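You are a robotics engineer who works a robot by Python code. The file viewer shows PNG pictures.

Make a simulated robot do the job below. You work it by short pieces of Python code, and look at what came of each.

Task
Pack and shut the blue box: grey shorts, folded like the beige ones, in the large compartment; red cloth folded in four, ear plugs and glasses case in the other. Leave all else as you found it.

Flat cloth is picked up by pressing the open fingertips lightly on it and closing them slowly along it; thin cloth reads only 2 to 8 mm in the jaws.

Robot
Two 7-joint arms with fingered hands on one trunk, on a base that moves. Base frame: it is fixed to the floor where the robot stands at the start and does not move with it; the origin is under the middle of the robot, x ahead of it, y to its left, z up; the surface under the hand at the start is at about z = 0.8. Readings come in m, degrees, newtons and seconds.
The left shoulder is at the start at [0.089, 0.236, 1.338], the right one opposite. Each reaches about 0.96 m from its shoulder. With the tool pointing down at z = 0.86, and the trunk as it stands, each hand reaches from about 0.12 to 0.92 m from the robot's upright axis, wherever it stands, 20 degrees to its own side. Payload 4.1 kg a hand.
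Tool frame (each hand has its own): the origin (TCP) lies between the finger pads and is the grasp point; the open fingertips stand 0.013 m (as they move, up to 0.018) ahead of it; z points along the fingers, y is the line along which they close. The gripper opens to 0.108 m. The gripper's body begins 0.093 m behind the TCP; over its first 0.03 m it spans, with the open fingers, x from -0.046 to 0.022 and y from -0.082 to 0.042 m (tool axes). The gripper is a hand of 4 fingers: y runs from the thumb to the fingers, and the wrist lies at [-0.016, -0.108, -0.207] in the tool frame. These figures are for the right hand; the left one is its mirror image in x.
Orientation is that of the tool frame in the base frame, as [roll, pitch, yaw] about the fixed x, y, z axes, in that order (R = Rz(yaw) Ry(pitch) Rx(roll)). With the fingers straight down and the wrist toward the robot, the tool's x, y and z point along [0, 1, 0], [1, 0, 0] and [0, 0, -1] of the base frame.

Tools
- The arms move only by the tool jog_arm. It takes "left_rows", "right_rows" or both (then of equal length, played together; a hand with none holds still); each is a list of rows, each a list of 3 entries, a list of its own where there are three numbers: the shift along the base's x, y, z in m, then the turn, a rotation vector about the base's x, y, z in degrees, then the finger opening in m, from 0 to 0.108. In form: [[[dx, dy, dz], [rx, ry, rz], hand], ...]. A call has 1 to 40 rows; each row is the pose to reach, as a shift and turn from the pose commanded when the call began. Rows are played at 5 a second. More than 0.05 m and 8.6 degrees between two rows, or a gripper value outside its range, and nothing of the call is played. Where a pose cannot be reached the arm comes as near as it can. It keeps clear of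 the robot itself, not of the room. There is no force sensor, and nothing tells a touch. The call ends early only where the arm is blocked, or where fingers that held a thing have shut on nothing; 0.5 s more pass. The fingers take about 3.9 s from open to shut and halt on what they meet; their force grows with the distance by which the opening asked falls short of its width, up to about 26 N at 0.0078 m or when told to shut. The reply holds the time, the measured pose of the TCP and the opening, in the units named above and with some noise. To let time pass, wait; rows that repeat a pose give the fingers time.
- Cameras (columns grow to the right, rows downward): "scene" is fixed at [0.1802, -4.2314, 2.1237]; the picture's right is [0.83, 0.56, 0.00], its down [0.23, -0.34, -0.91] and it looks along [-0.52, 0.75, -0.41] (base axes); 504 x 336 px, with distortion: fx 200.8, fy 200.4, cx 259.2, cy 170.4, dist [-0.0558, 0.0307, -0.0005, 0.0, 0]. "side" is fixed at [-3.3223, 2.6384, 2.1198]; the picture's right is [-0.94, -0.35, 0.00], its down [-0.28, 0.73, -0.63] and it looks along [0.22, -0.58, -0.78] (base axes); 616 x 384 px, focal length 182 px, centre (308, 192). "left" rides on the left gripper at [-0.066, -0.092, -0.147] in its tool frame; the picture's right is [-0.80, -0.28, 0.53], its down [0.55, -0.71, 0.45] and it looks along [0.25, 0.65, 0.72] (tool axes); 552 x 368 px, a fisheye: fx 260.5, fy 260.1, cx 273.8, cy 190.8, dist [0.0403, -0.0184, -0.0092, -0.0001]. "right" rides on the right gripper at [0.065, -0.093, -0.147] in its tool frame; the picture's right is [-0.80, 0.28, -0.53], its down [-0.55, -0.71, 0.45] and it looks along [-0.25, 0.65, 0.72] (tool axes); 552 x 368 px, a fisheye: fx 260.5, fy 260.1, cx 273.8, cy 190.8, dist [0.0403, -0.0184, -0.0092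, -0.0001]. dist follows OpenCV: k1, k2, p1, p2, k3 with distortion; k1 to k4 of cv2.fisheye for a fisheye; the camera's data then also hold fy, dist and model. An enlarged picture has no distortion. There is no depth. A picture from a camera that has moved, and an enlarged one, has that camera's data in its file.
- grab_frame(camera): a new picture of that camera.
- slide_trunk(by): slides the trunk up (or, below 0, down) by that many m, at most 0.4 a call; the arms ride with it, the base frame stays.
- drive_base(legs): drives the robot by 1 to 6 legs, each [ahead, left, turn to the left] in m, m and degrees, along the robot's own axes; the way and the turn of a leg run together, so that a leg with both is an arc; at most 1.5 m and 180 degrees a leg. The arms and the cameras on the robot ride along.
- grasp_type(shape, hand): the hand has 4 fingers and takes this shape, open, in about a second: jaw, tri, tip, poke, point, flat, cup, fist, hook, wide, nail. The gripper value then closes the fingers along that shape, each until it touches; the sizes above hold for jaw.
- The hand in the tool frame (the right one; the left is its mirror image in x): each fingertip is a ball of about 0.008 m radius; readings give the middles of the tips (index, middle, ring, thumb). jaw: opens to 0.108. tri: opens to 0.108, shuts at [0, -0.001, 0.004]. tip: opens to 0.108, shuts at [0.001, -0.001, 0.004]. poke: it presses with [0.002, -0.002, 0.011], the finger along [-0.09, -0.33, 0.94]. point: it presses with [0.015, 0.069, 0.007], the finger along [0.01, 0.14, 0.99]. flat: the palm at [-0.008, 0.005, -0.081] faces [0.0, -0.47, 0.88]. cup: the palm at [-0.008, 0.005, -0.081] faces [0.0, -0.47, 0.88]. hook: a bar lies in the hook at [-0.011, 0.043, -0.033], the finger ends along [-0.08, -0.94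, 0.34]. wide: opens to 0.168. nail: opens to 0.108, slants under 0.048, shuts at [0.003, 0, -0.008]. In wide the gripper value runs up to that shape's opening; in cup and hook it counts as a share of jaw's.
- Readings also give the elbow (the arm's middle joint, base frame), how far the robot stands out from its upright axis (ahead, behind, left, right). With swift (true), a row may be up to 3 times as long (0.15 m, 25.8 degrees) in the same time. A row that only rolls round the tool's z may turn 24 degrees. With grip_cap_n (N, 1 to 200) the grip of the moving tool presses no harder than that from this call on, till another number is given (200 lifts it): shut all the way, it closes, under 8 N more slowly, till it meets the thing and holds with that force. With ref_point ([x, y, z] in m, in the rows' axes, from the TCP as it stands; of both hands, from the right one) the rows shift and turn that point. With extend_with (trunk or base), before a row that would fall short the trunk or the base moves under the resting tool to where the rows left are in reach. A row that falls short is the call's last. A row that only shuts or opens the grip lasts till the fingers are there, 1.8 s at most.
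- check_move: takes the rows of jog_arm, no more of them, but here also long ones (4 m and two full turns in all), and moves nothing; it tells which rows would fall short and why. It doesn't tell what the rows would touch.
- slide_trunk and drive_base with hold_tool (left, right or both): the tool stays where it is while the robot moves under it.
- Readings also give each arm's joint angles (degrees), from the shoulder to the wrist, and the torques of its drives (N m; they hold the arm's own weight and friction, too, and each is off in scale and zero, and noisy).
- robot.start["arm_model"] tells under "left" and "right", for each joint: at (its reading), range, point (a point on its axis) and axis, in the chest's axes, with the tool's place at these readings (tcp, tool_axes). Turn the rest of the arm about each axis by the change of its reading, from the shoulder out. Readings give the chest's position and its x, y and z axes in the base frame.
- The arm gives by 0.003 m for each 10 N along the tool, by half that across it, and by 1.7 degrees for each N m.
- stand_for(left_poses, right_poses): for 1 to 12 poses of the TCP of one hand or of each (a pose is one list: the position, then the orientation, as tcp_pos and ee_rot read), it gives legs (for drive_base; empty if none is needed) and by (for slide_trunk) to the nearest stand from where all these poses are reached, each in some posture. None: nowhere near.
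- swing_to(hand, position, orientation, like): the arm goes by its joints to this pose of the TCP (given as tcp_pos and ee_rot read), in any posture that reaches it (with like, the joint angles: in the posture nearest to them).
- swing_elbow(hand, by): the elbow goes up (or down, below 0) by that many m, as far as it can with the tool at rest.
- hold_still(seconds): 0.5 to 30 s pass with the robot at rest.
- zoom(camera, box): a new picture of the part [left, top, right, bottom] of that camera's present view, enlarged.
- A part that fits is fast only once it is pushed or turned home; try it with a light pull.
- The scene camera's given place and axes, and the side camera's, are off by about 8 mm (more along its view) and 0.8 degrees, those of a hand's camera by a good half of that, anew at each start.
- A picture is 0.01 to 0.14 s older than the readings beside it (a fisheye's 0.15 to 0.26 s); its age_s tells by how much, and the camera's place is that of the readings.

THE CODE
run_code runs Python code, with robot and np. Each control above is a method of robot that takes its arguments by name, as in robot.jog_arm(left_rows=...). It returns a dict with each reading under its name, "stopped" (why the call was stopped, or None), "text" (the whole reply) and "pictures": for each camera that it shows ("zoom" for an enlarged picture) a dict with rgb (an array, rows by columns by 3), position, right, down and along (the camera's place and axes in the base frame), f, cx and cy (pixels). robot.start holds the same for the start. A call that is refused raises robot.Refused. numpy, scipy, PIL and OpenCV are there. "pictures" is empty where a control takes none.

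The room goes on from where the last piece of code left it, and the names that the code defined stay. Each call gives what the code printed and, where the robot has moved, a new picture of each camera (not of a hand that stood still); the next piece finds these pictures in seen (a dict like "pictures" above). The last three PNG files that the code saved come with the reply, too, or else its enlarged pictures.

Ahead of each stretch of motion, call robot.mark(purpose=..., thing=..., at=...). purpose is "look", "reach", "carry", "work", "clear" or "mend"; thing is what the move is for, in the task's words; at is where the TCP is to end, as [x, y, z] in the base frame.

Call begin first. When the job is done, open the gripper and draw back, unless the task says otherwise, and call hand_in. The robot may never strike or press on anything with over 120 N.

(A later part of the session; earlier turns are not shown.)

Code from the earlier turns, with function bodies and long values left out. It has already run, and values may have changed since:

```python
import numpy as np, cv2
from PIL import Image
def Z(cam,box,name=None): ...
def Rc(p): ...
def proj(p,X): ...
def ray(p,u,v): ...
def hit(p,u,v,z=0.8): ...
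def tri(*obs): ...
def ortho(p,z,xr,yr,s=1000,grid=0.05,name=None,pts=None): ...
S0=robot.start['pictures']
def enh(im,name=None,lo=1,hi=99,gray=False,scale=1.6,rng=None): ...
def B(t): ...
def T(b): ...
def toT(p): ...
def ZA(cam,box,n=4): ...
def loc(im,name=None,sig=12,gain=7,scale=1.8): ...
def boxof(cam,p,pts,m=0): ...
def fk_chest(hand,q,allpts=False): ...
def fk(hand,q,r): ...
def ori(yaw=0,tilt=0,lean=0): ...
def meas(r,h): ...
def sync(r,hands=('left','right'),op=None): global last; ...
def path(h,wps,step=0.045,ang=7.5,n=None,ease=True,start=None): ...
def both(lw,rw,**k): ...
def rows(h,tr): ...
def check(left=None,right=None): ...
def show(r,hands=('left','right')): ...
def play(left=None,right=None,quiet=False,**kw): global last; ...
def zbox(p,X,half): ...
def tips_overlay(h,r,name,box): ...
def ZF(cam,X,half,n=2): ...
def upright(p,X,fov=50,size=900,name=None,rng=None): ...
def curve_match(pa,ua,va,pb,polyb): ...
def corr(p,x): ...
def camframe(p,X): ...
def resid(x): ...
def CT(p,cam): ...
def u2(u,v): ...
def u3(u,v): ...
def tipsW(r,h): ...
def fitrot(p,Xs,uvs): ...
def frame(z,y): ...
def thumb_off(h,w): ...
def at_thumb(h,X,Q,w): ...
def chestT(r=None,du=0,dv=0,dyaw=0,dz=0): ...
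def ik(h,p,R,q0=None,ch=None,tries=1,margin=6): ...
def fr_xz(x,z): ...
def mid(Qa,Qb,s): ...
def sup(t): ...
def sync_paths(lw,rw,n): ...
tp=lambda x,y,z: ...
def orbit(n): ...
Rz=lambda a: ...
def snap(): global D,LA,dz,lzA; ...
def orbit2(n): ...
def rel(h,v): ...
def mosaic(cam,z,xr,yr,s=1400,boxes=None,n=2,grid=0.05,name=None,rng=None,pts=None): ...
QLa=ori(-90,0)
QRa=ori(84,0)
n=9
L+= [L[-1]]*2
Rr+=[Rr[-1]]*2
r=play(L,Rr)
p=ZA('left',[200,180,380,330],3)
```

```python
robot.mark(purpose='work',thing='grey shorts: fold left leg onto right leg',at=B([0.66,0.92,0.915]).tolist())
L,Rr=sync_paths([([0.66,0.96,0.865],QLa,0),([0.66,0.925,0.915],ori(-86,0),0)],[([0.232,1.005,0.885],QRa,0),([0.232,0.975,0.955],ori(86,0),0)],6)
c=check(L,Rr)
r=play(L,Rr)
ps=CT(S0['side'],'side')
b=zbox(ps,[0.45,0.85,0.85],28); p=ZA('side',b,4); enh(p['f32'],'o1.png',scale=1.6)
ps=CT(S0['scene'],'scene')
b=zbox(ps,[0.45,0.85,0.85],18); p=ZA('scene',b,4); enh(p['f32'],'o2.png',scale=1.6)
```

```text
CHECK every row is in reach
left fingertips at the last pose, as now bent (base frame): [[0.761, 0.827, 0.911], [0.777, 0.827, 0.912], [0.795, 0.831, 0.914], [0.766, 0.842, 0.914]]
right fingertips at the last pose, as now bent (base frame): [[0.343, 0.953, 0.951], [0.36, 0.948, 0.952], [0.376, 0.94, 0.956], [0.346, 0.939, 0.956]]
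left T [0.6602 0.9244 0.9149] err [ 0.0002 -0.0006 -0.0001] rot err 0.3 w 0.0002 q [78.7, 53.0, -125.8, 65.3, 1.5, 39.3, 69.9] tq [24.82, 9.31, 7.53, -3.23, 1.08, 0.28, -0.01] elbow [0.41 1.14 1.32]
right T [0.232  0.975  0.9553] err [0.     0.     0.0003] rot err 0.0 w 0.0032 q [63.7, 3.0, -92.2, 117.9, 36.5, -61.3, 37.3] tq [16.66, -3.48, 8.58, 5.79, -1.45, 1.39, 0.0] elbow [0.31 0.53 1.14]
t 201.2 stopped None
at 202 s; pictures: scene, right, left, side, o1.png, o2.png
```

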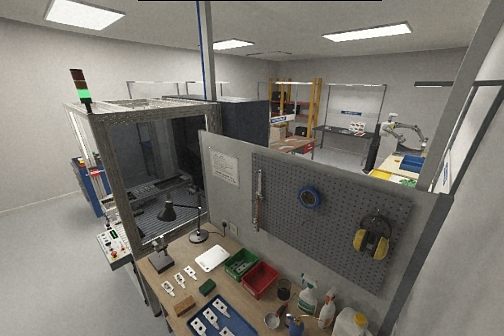

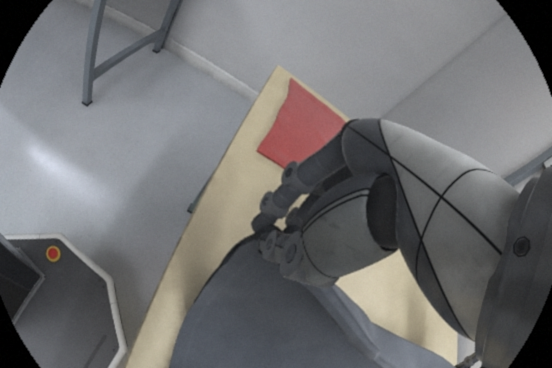

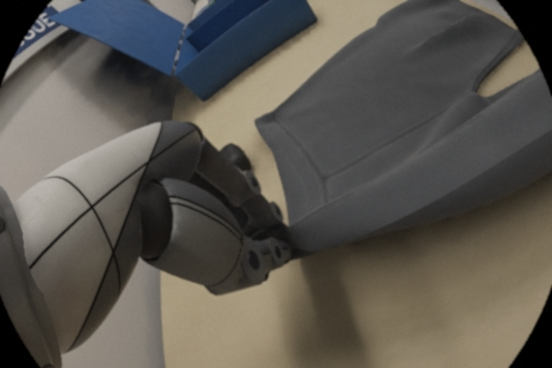

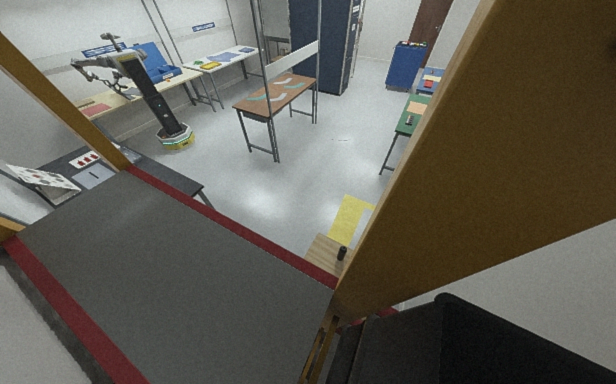

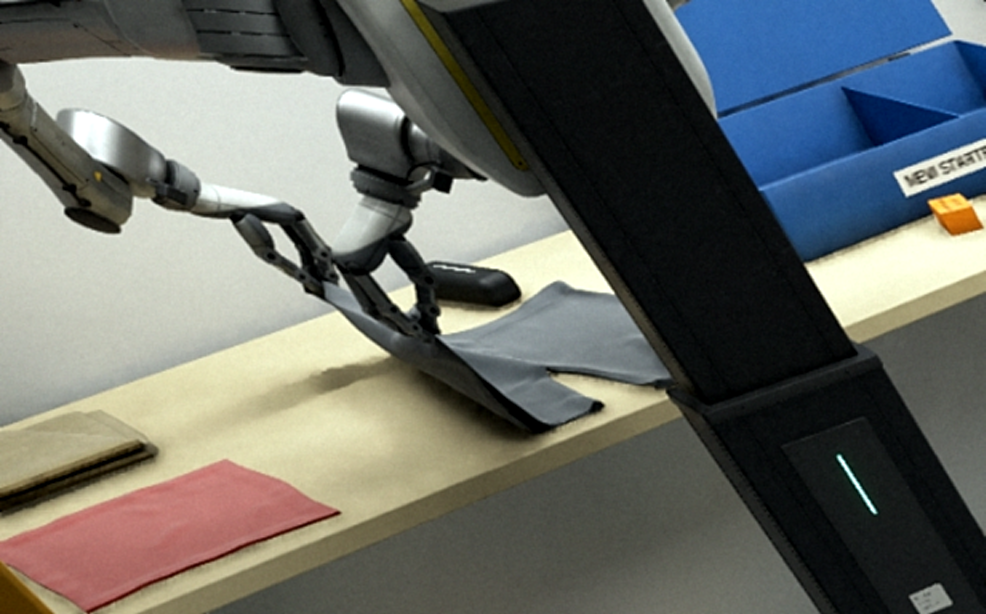

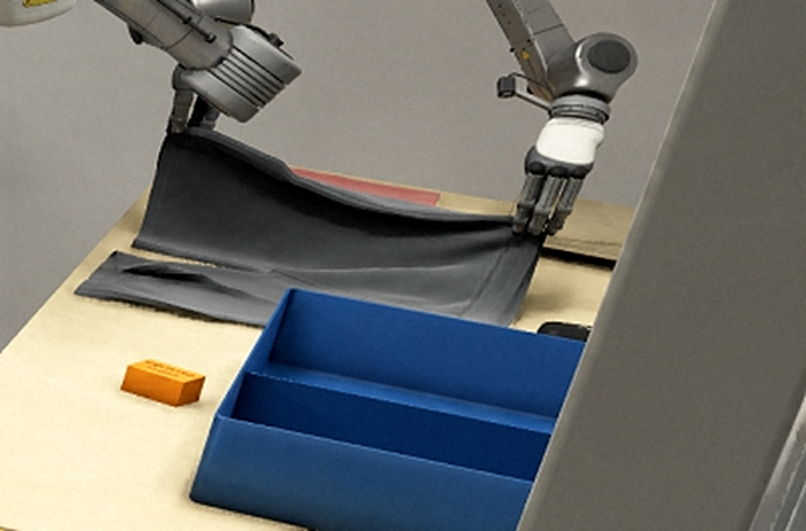

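```python
p=ZA('right',[170,200,470,368],4); enh(p['f32'],'o1.png',gray=True,rng=(40,130),scale=1.8)
p=ZA('left',[250,30,552,300],4); enh(p['f32'],'o2.png',gray=True,rng=(30,120),scale=1.8)
ps=CT(S0['scene'],'scene')
b=zbox(ps,[0.42,0.95,0.9],12); p=ZA('scene',b,6); enh(p['f32'],'o3.png',scale=2,gray=True,rng=(10,150))
```

```text
at 202 s; pictures: o1.png, o2.png, o3.png
```

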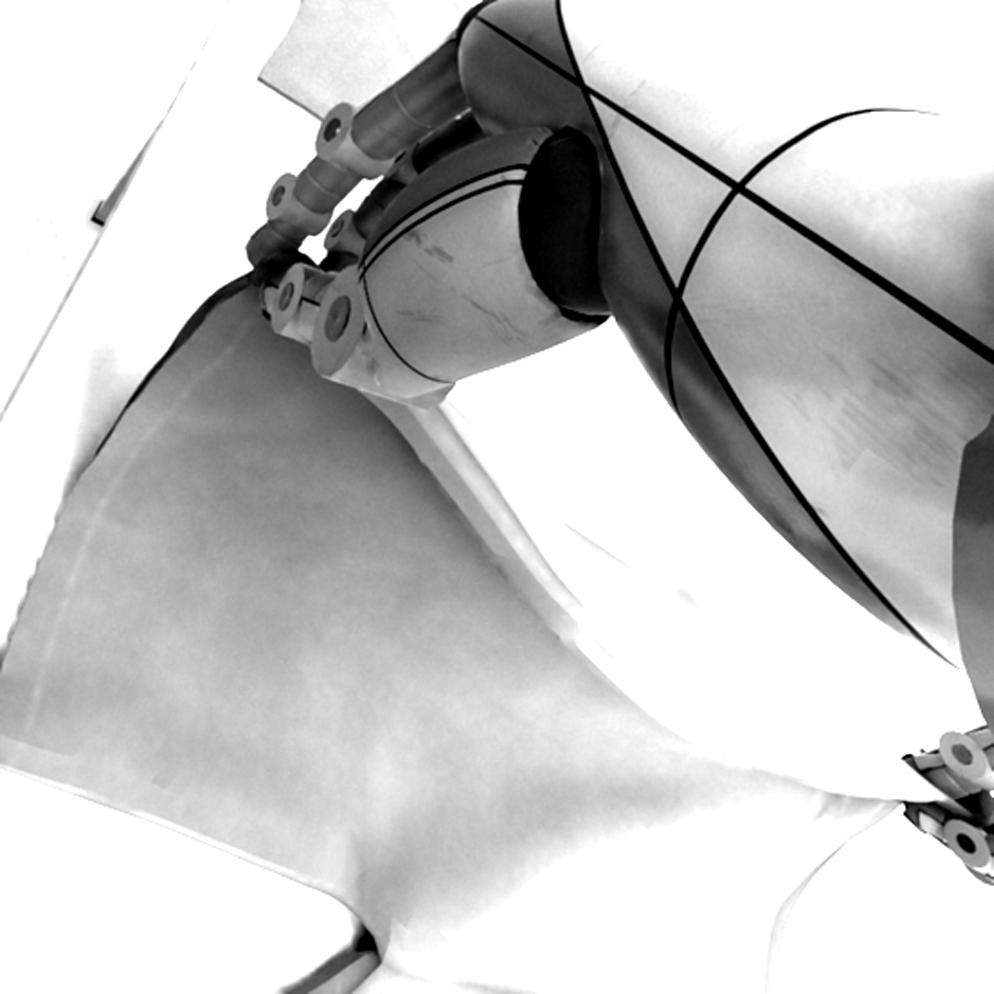

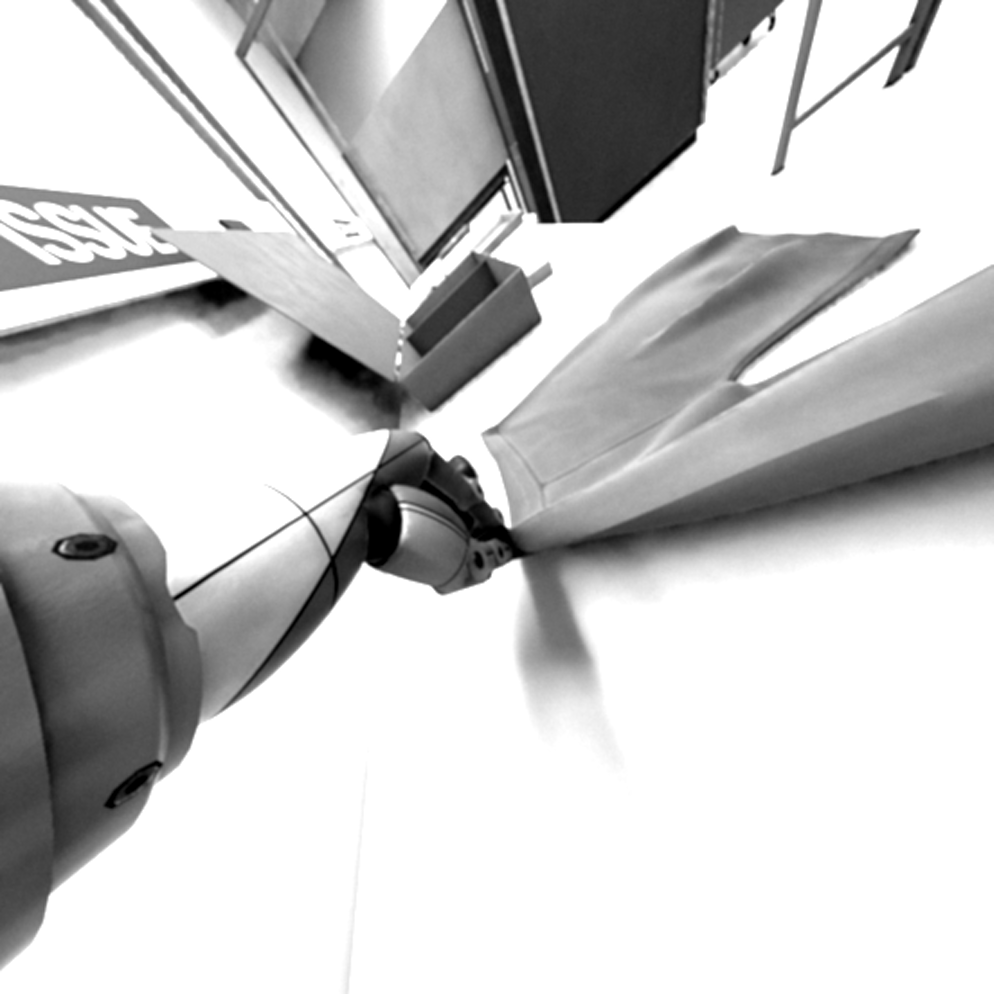

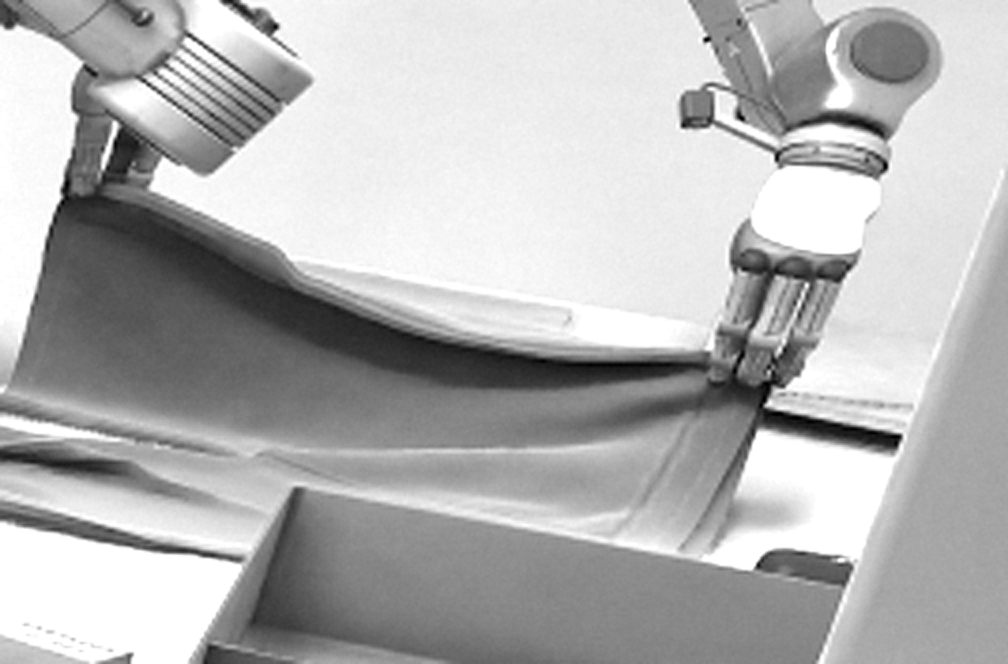

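```python
robot.mark(purpose='work',thing='grey shorts: fold left leg onto right leg',at=B([0.66,0.645,0.87]).tolist())
lw=[([0.66,0.86,0.948],ori(-83,0),0),([0.66,0.78,0.953],ori(-80,0),0),([0.66,0.70,0.922],ori(-76,0),0),([0.66,0.648,0.872],ori(-73,0),0)]
rw=[([0.228,0.88,0.985],ori(88,0),0),([0.226,0.77,0.985],ori(90,0),0),([0.226,0.66,0.95],ori(93,0),0),([0.227,0.572,0.885],ori(95,0),0)]
L,Rr=sync_paths(lw,rw,14)
c=check(L,Rr)
if 'every row' in c['text']:
    r=play(L,Rr)
    ps=CT(S0['scene'],'scene')
    b=zbox(ps,[0.45,0.7,0.85],14); p=ZA('scene',b,4); enh(p['f32'],'o1.png',scale=2,gray=True,rng=(10,170))
    ps=CT(S0['side'],'side')
    b=zbox(ps,[0.45,0.7,0.85],22); p=ZA('side',b,4); enh(p['f32'],'o2.png',scale=1.6)
```

```text
CHECK every row is in reach
left fingertips at the last pose, as now bent (base frame): [[0.728, 0.55, 0.867], [0.744, 0.556, 0.868], [0.761, 0.564, 0.871], [0.732, 0.563, 0.871]]
right fingertips at the last pose, as now bent (base frame): [[0.283, 0.552, 0.881], [0.306, 0.549, 0.882], [0.322, 0.543, 0.885], [0.292, 0.54, 0.886]]
left T [0.6602 0.6475 0.8723] err [ 0.0002 -0.0005  0.0003] rot err 0.3 w 0.0 q [81.5, 23.2, -128.3, 54.7, 9.0, 19.4, 93.3] tq [26.11, 7.16, 6.59, -3.87, 0.75, -0.01, -0.09] elbow [0.44 0.95 1.27]
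right T [0.2273 0.5718 0.8854] err [ 0.0003 -0.0002  0.0004] rot err 0.1 w 0.0035 q [74.3, 60.2, -131.1, 134.2, 19.8, -12.8, 19.2] tq [17.6, 8.99, 4.75, 6.08, -0.83, 1.21, 0.06] elbow [0.21 0.21 1.32]
t 205.8 stopped None
at 206 s; pictures: scene, right, left, side, o1.png, o2.png
```

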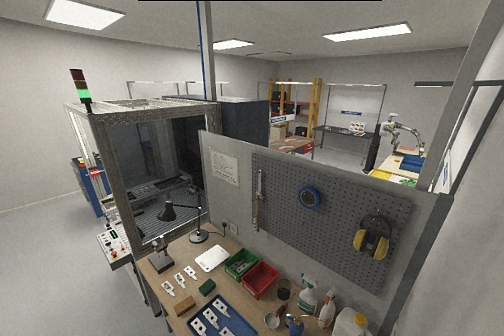

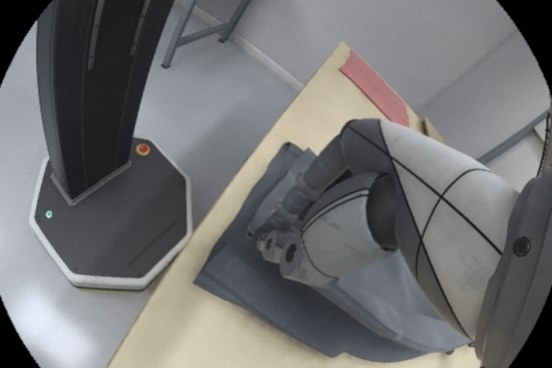

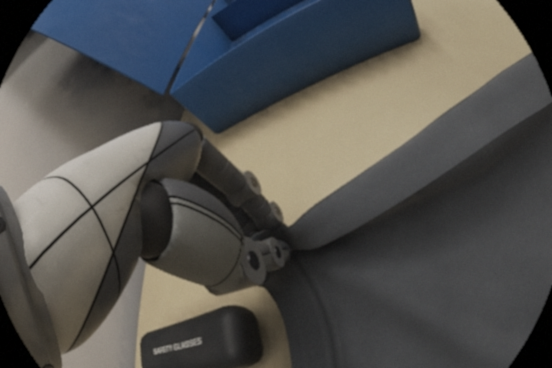

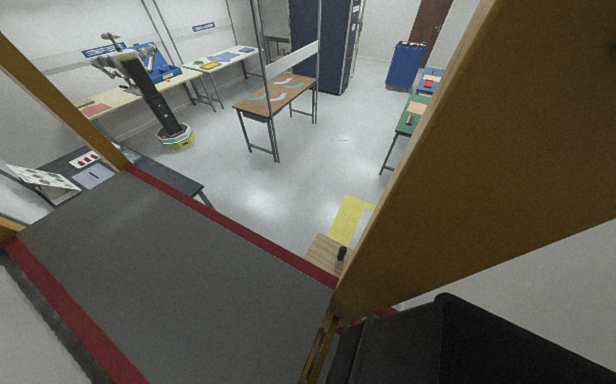

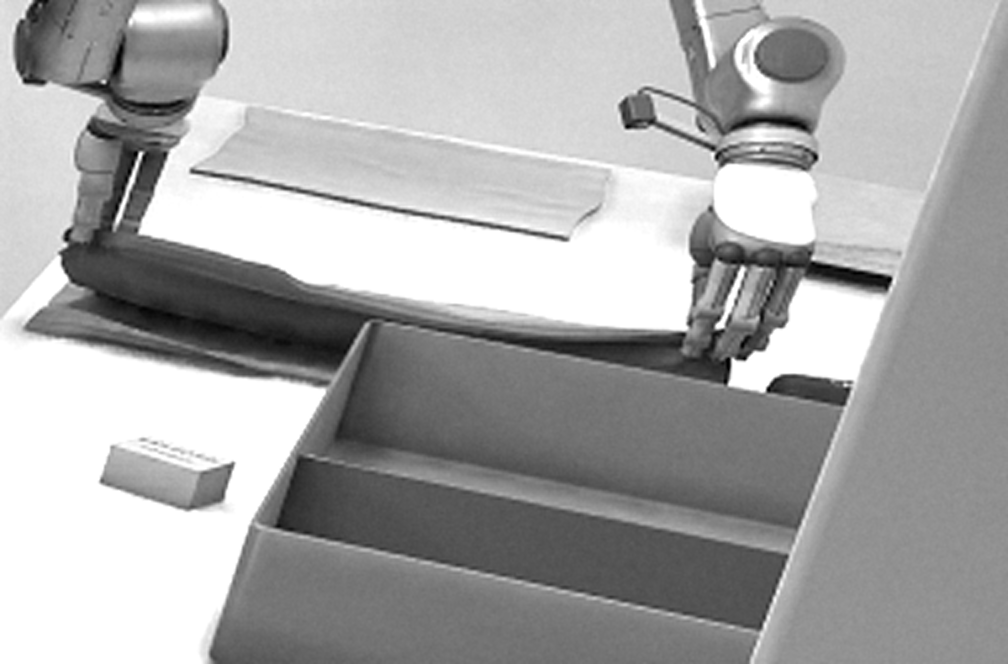

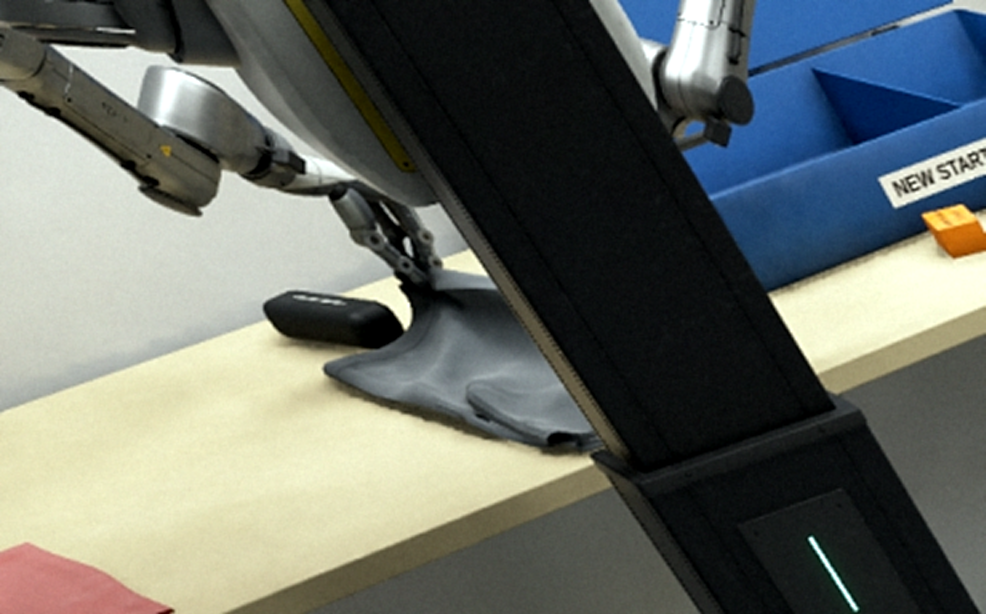

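```python
p=ZA('right',[180,120,420,360],4); enh(p['f32'],'o1.png',gray=True,rng=(30,120),scale=1.8)
ps=CT(S0['side'],'side')
b=zbox(ps,[0.4,0.78,0.82],9); p=ZA('side',b,8); enh(p['f32'],'o2.png',scale=1.6,gray=True,rng=(10,150))
p=ZA('left',[280,120,552,368],4); enh(p['f32'],'o3.png',gray=True,rng=(30,110),scale=1.8)
```

```text
at 206 s; pictures: o1.png, o2.png, o3.png
```

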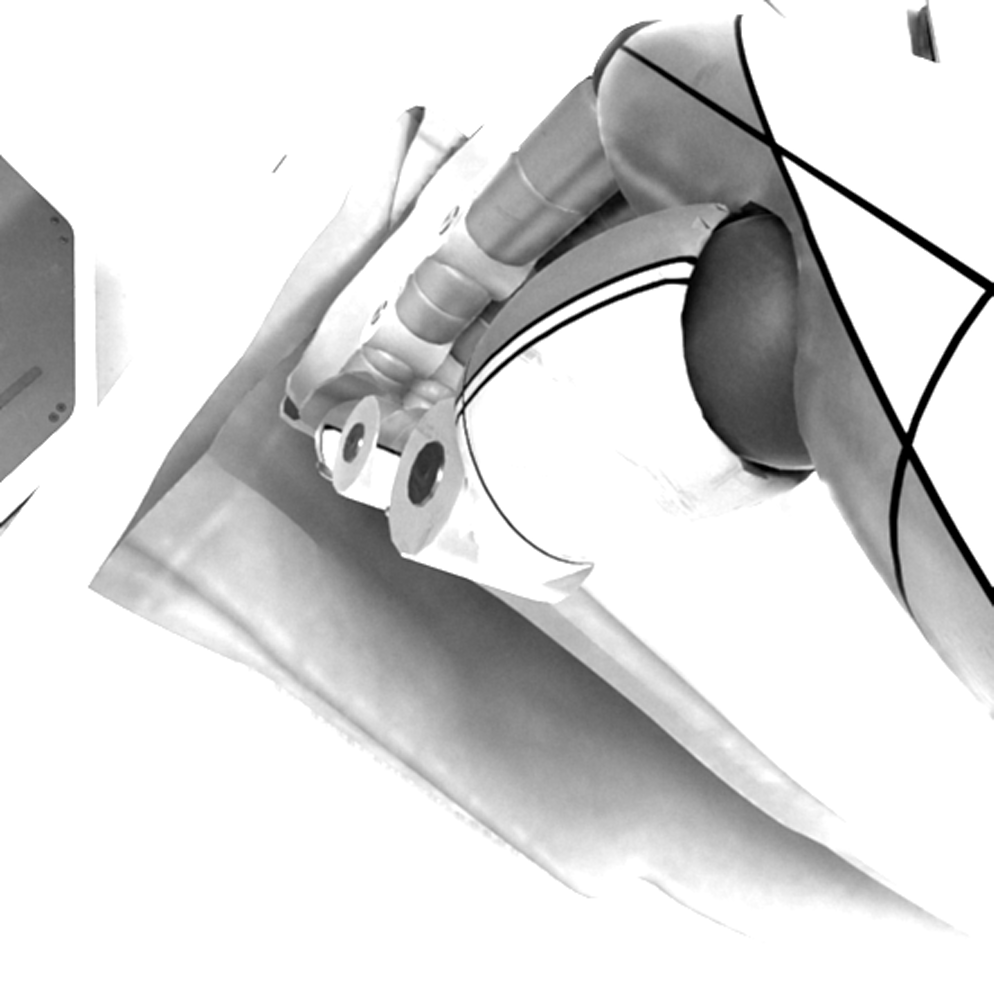

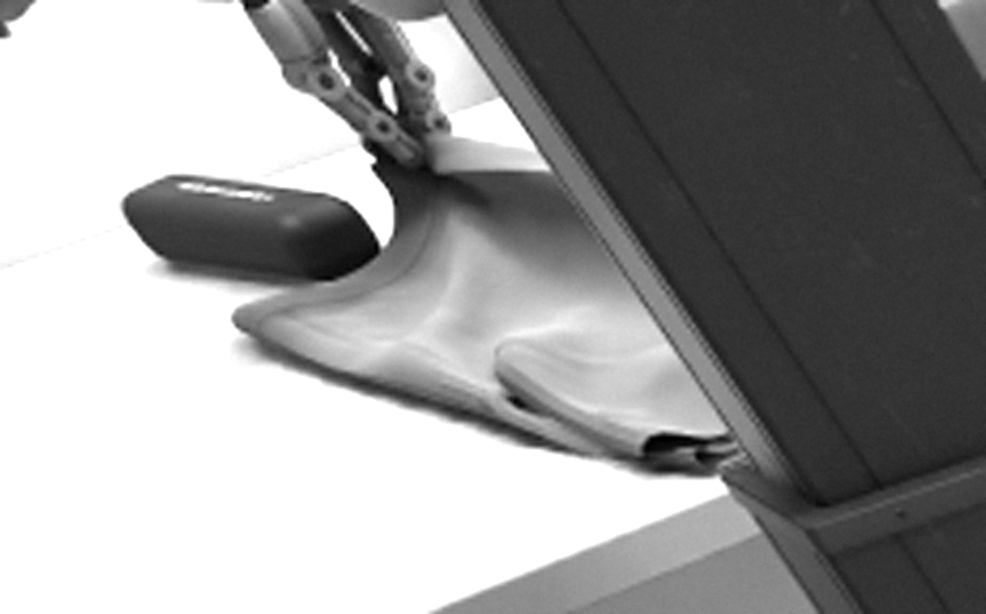

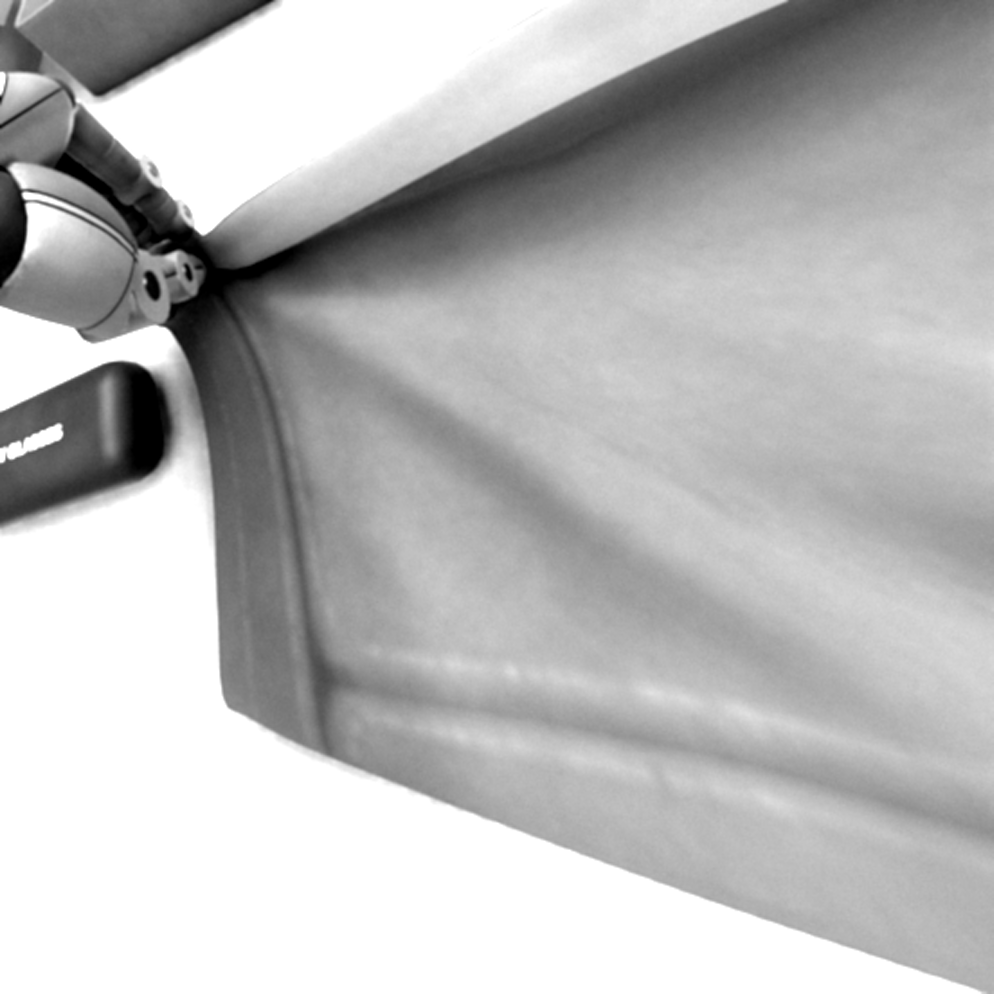

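```python
im1,_=mosaic('right',0.806,(0.15,0.75),(0.42,0.92),s=1500,boxes=[[180,120,420,360],[300,220,480,368]],rng=(30,150))
im2,_=mosaic('left',0.815,(0.15,0.75),(0.42,0.92),s=1500,boxes=[[280,120,552,368]],rng=(30,130))
Image.fromarray(np.hstack([im1,im2])).save('o1.png')
ps=CT(S0['side'],'side')
b=zbox(ps,[0.4,0.78,0.82],12); p=ZA('side',b,8); q=CT(p,'side')
im=ortho(q,0.815,(0.15,0.75),(0.5,0.95),s=1500,name='o2.png')
```

```text
at 206 s; pictures: o1.png, o2.png
```

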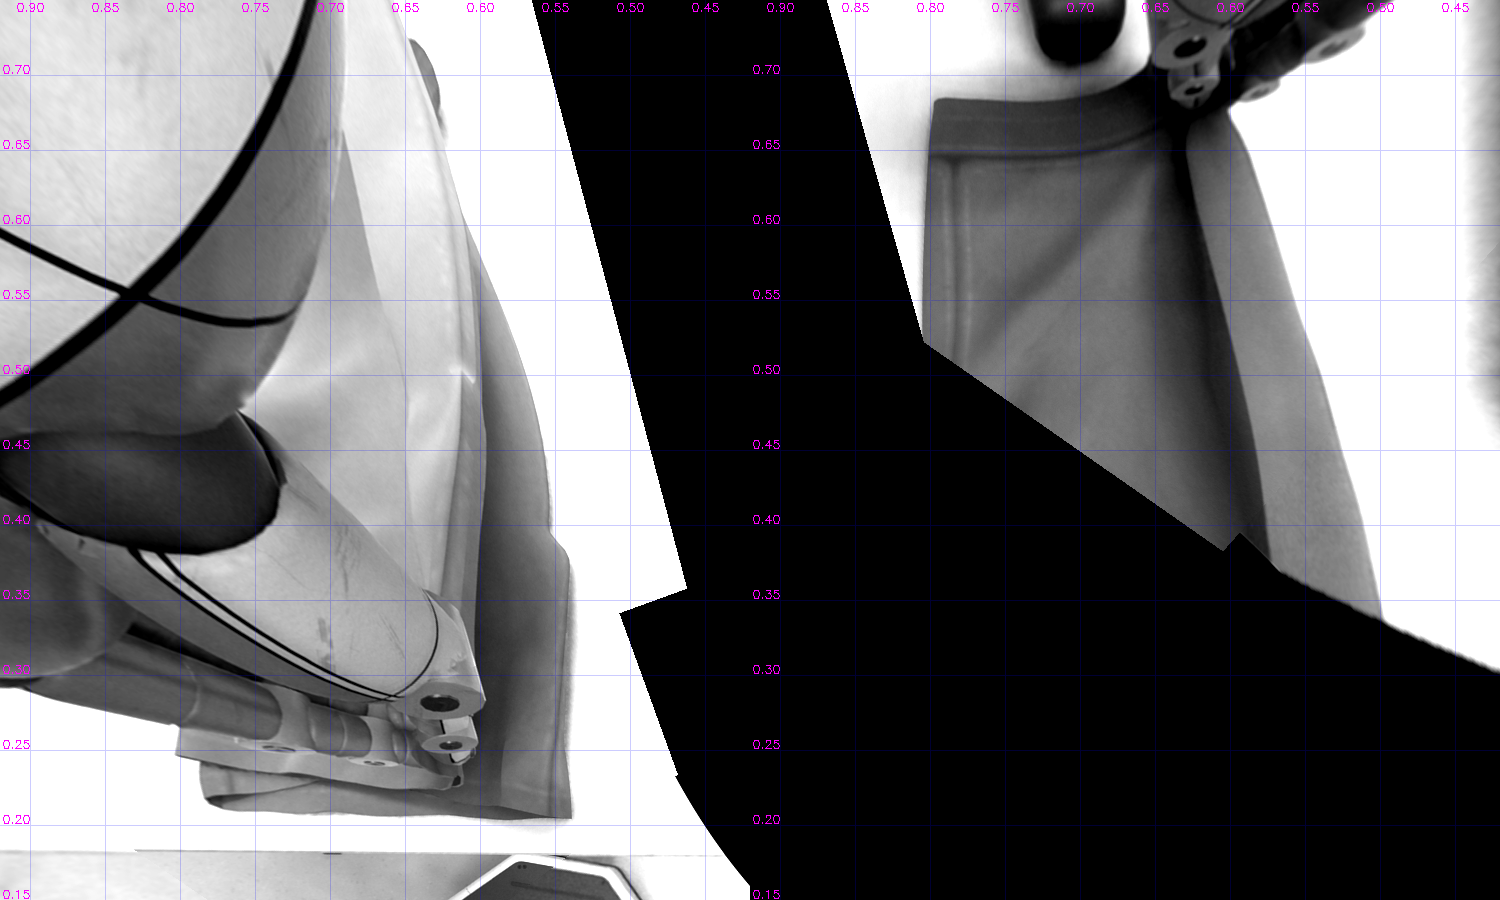

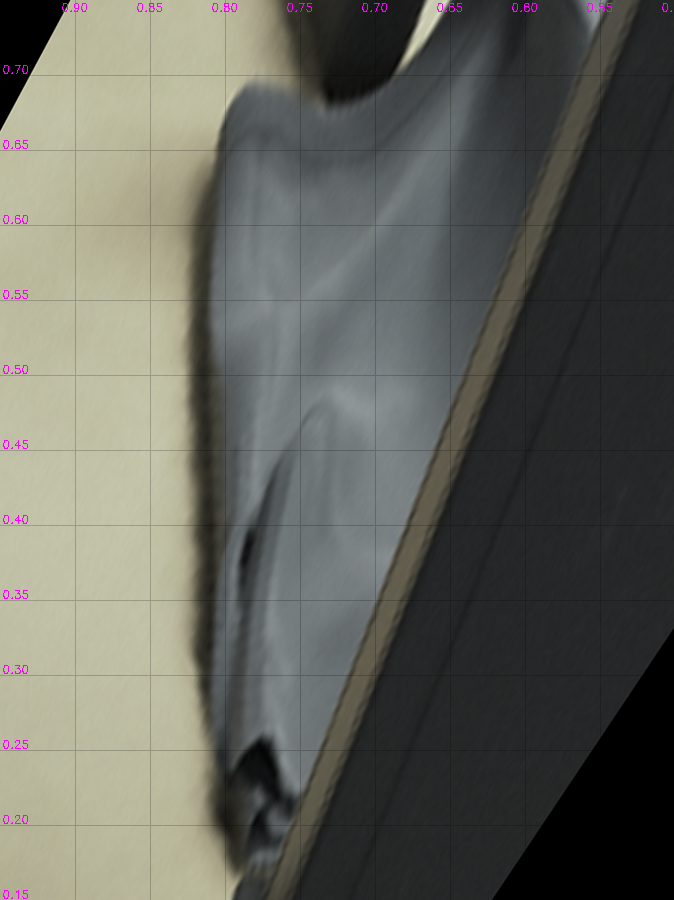

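```python
robot.mark(purpose='work',thing='grey shorts: lay the edge on the lower edge',at=B([0.66,0.614,0.828]).tolist())
lw=[([0.661,0.622,0.848],ori(-72,0),0),([0.662,0.612,0.828],ori(-72,0),0)]
rw=[([0.222,0.548,0.855],ori(95,0),0),([0.220,0.540,0.829],ori(95,0),0)]
L,Rr=sync_paths(lw,rw,5)
c=check(L,Rr)
if 'every row' in c['text']:
    r=play(L,Rr)
    im1,_=mosaic('right',0.81,(0.15,0.75),(0.42,0.92),s=1500,boxes=[[180,120,420,360],[300,220,480,368]],rng=(30,150))
    im2,_=mosaic('left',0.815,(0.15,0.75),(0.42,0.92),s=1500,boxes=[[280,120,552,368]],rng=(30,130))
    Image.fromarray(np.hstack([im1,im2])).save('o1.png')
    ps=CT(S0['scene'],'scene')
    b=zbox(ps,[0.45,0.65,0.85],12); p=ZA('scene',b,4); enh(p['f32'],'o2.png',scale=2,gray=True,rng=(10,170))
```

```text
CHECK every row is in reach
left fingertips at the last pose, as now bent (base frame): [[0.726, 0.513, 0.823], [0.743, 0.521, 0.824], [0.759, 0.529, 0.827], [0.729, 0.528, 0.827]]
right fingertips at the last pose, as now bent (base frame): [[0.281, 0.523, 0.825], [0.294, 0.517, 0.826], [0.311, 0.512, 0.829], [0.281, 0.508, 0.83]]
left T [0.6631 0.6107 0.8284] err [ 0.0011 -0.0013  0.0004] rot err 0.2 w 0.0 q [76.0, 13.3, -131.4, 39.0, 12.8, 23.1, 94.0] tq [26.59, 6.45, 4.84, -4.39, 0.87, -0.25, -0.08] elbow [0.42 0.9  1.22]
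right T [0.2207 0.5399 0.83  ] err [ 0.0007 -0.0001  0.001 ] rot err 0.1 w 0.0035 q [67.0, 60.6, -130.7, 126.2, 17.6, -8.1, 15.2] tq [15.68, 12.01, 4.69, 6.66, -0.76, 1.12, 0.09] elbow [0.19 0.2  1.28]
t 207.8 stopped None
at 208 s; pictures: scene, right, left, side, o1.png, o2.png
```

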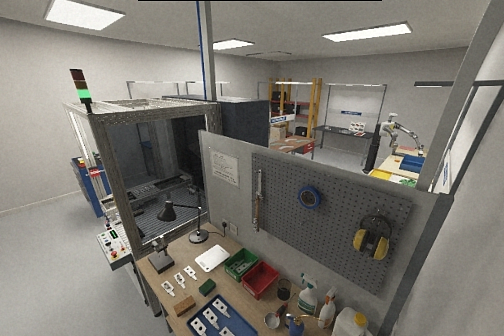

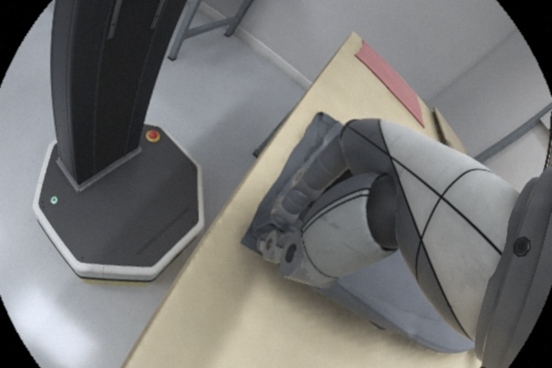

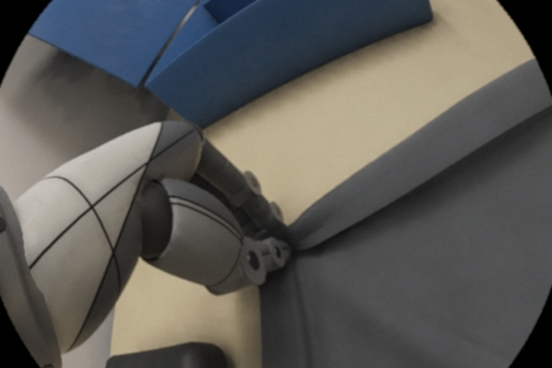

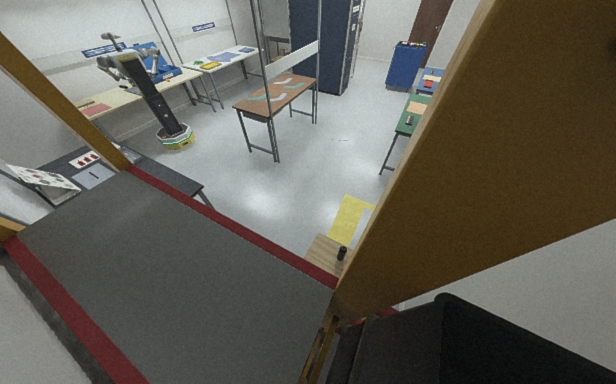

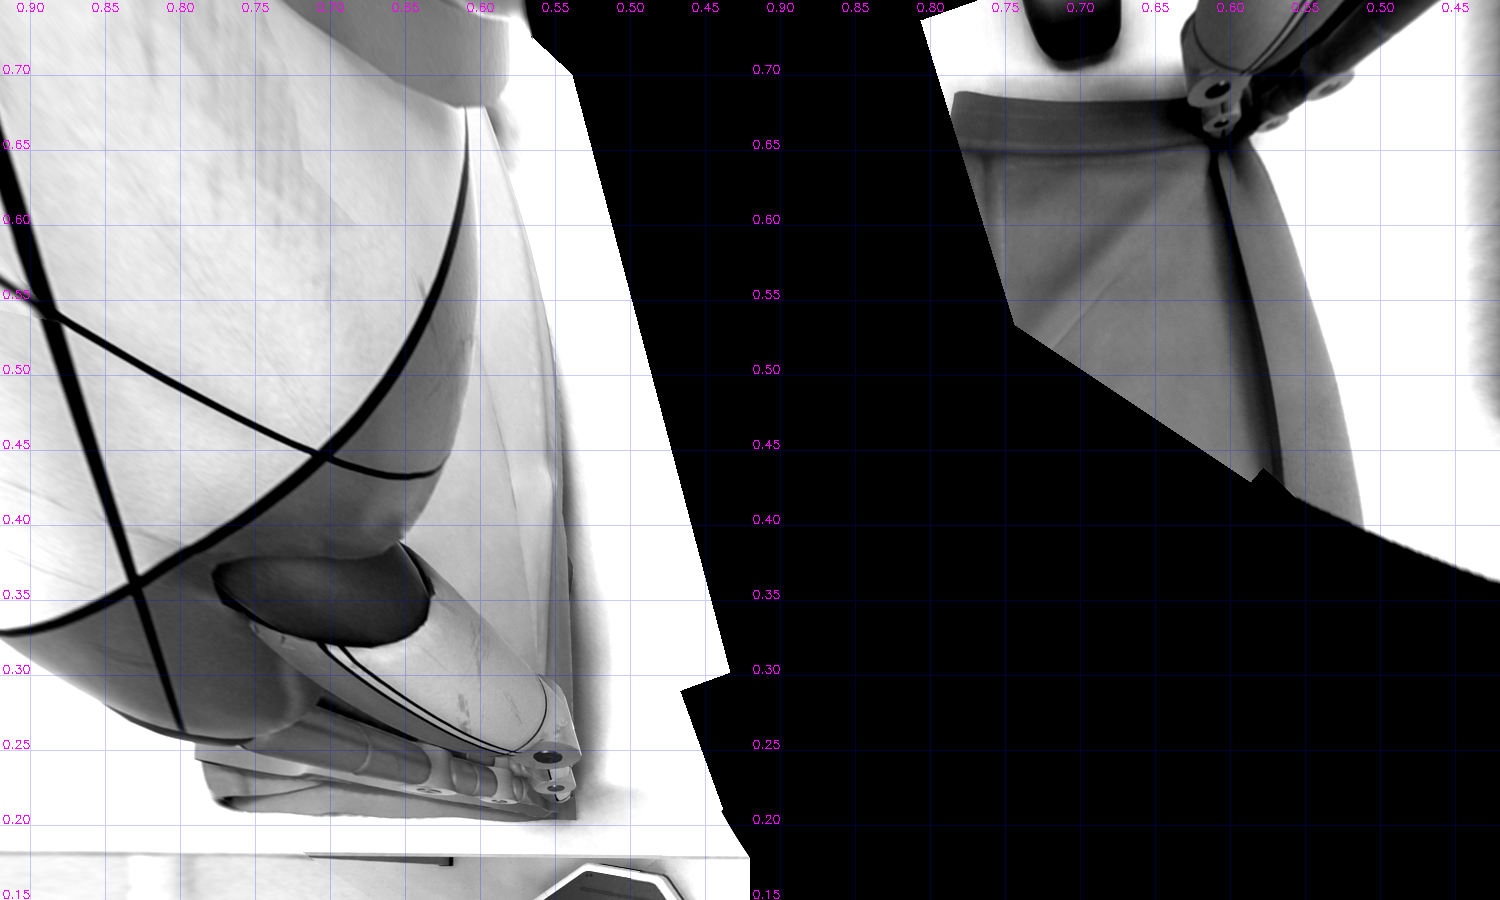

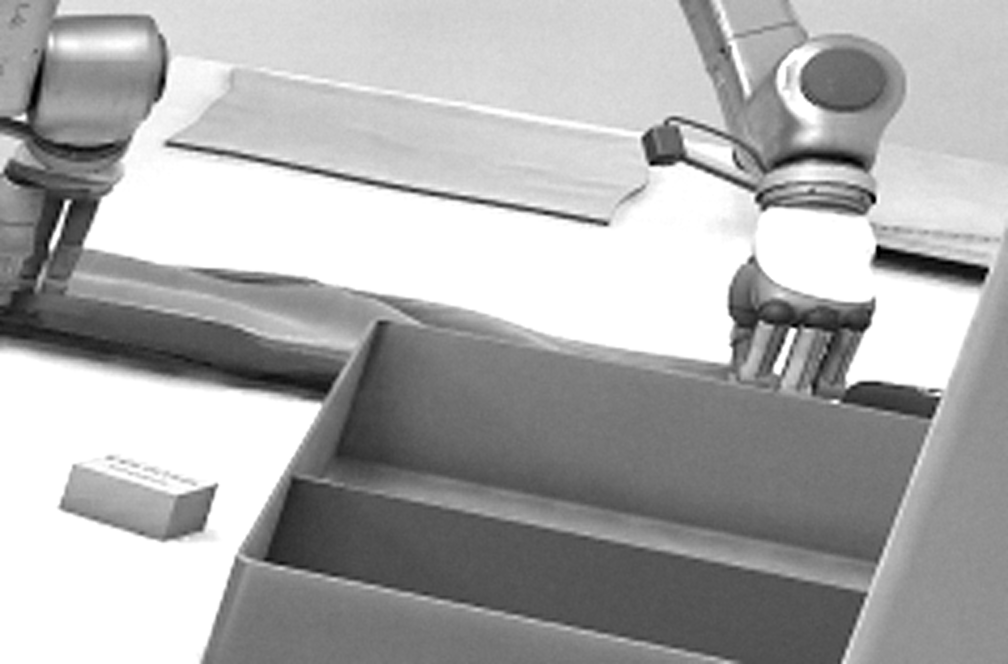

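```python
robot.mark(purpose='clear',thing='grey shorts',at=B([0.662,0.60,0.865]).tolist())
QL1=ori(-72,0); QR1=ori(95,0)
L=[];Rr=[]
for i in range(1,7):
    w=0.0055*i
    L.append([np.array([0.662,0.612-w/2,0.828+0.0008*i]),QL1,w]); Rr.append([np.array([0.220,0.540-w/2,0.829+0.0008*i]),QR1,w])
L+=[[np.array([0.662,0.594,0.845]),QL1,0.038],[np.array([0.66,0.596,0.87]),QL1,0.043]]
Rr+=[[np.array([0.220,0.522,0.846]),QR1,0.038],[np.array([0.222,0.522,0.87]),QR1,0.043]]
QLb=ori(-90,0); QRb=ori(92,0)
L2=path('left',[([0.62,0.66,0.915],ori(-78,0),0.05),([0.50,0.78,0.93],ori(-88,0),0.06),([0.445,0.80,0.92],QLb,0.06)],start=L[-1],n=9)
R2=path('right',[([0.25,0.525,0.91],QR1,0.05),([0.37,0.54,0.93],ori(93,0),0.06),([0.445,0.55,0.92],QRb,0.06)],start=Rr[-1],n=9)
c=check(L+L2,Rr+R2)
if 'every row' in c['text']:
    r=play(L,Rr,quiet=True)
    robot.mark(purpose='reach',thing='grey shorts, both side edges at mid-length',at=B([0.445,0.80,0.92]).tolist())
    r=play(L2,R2)
    im1,_=mosaic('right',0.812,(0.15,0.75),(0.42,0.92),s=1500,boxes=[[150,100,390,340],[280,200,480,368]],rng=(30,150))
    im2,_=mosaic('left',0.812,(0.15,0.75),(0.42,0.92),s=1500,boxes=[[220,100,480,360]],rng=(30,130))
    Image.fromarray(np.hstack([im1,im2])).save('o1.png')
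```

```text
CHECK every row is in reach
left fingertips at the last pose, as now bent (base frame): [[0.53, 0.729, 0.915], [0.548, 0.731, 0.916], [0.566, 0.733, 0.919], [0.538, 0.742, 0.919]]
right fingertips at the last pose, as now bent (base frame): [[0.507, 0.506, 0.916], [0.519, 0.499, 0.917], [0.536, 0.493, 0.92], [0.505, 0.491, 0.921]]
left T [0.4458 0.7988 0.9205] err [ 0.0008 -0.0012  0.0005] rot err 0.2 w 0.0591 q [83.8, 55.8, -127.0, 109.0, -18.4, 2.9, 88.6] tq [19.82, 6.63, 7.12, 1.98, 0.14, 0.05, 0.03] elbow [0.41 1.15 1.36]
right T [0.4447 0.5502 0.9207] err [-0.0003  0.0002  0.0007] rot err 0.2 w 0.0589 q [98.7, 41.6, -146.8, 102.8, 34.9, 23.5, 30.3] tq [24.92, 9.26, 5.52, -0.56, -0.14, 1.07, -0.01] elbow [0.31 0.33 1.42]
t 213.1 stopped None
at 213 s; pictures: scene, right, left, side, o1.png
```

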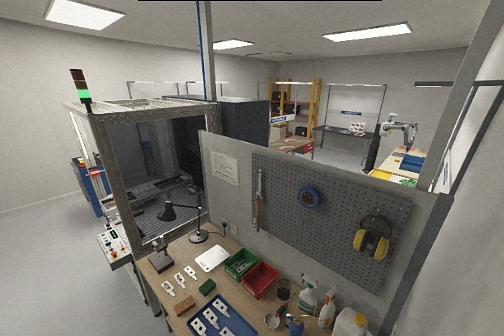

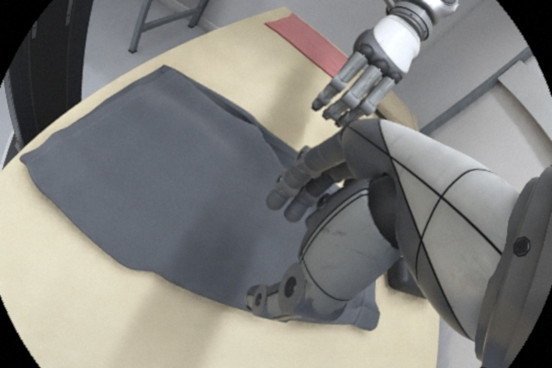

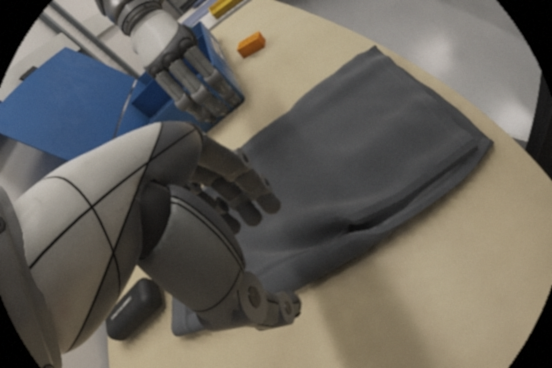

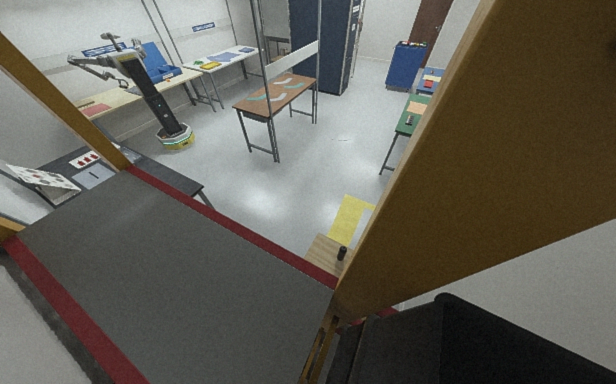

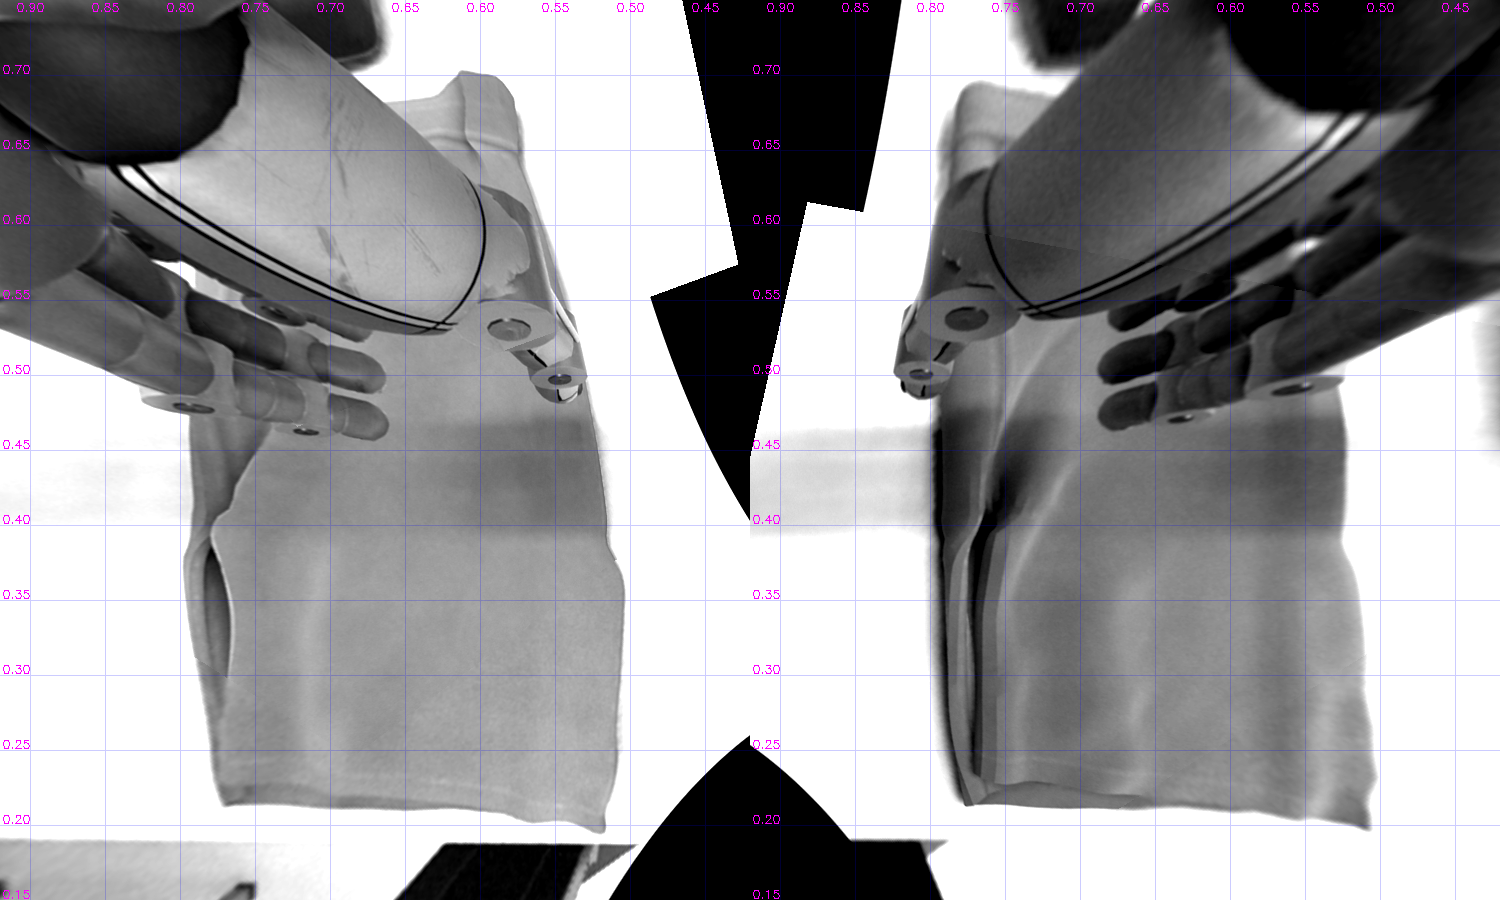

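```python
pL=ZA('left',[240,120,500,340],5); enh(pL['f32'],'o1.png',gray=True,rng=(20,110),scale=1.9)
pR=ZA('right',[150,50,330,230],5); enh(pR['f32'],'o2.png',gray=True,rng=(40,140),scale=1.9)
ps=CT(S0['side'],'side')
b=zbox(ps,[0.44,0.75,0.82],10); pS=ZA('side',b,8); enh(pS['f32'],'o3.png',scale=1.6,gray=True,rng=(10,150))
```

```text
at 213 s; pictures: o1.png, o2.png, o3.png
```

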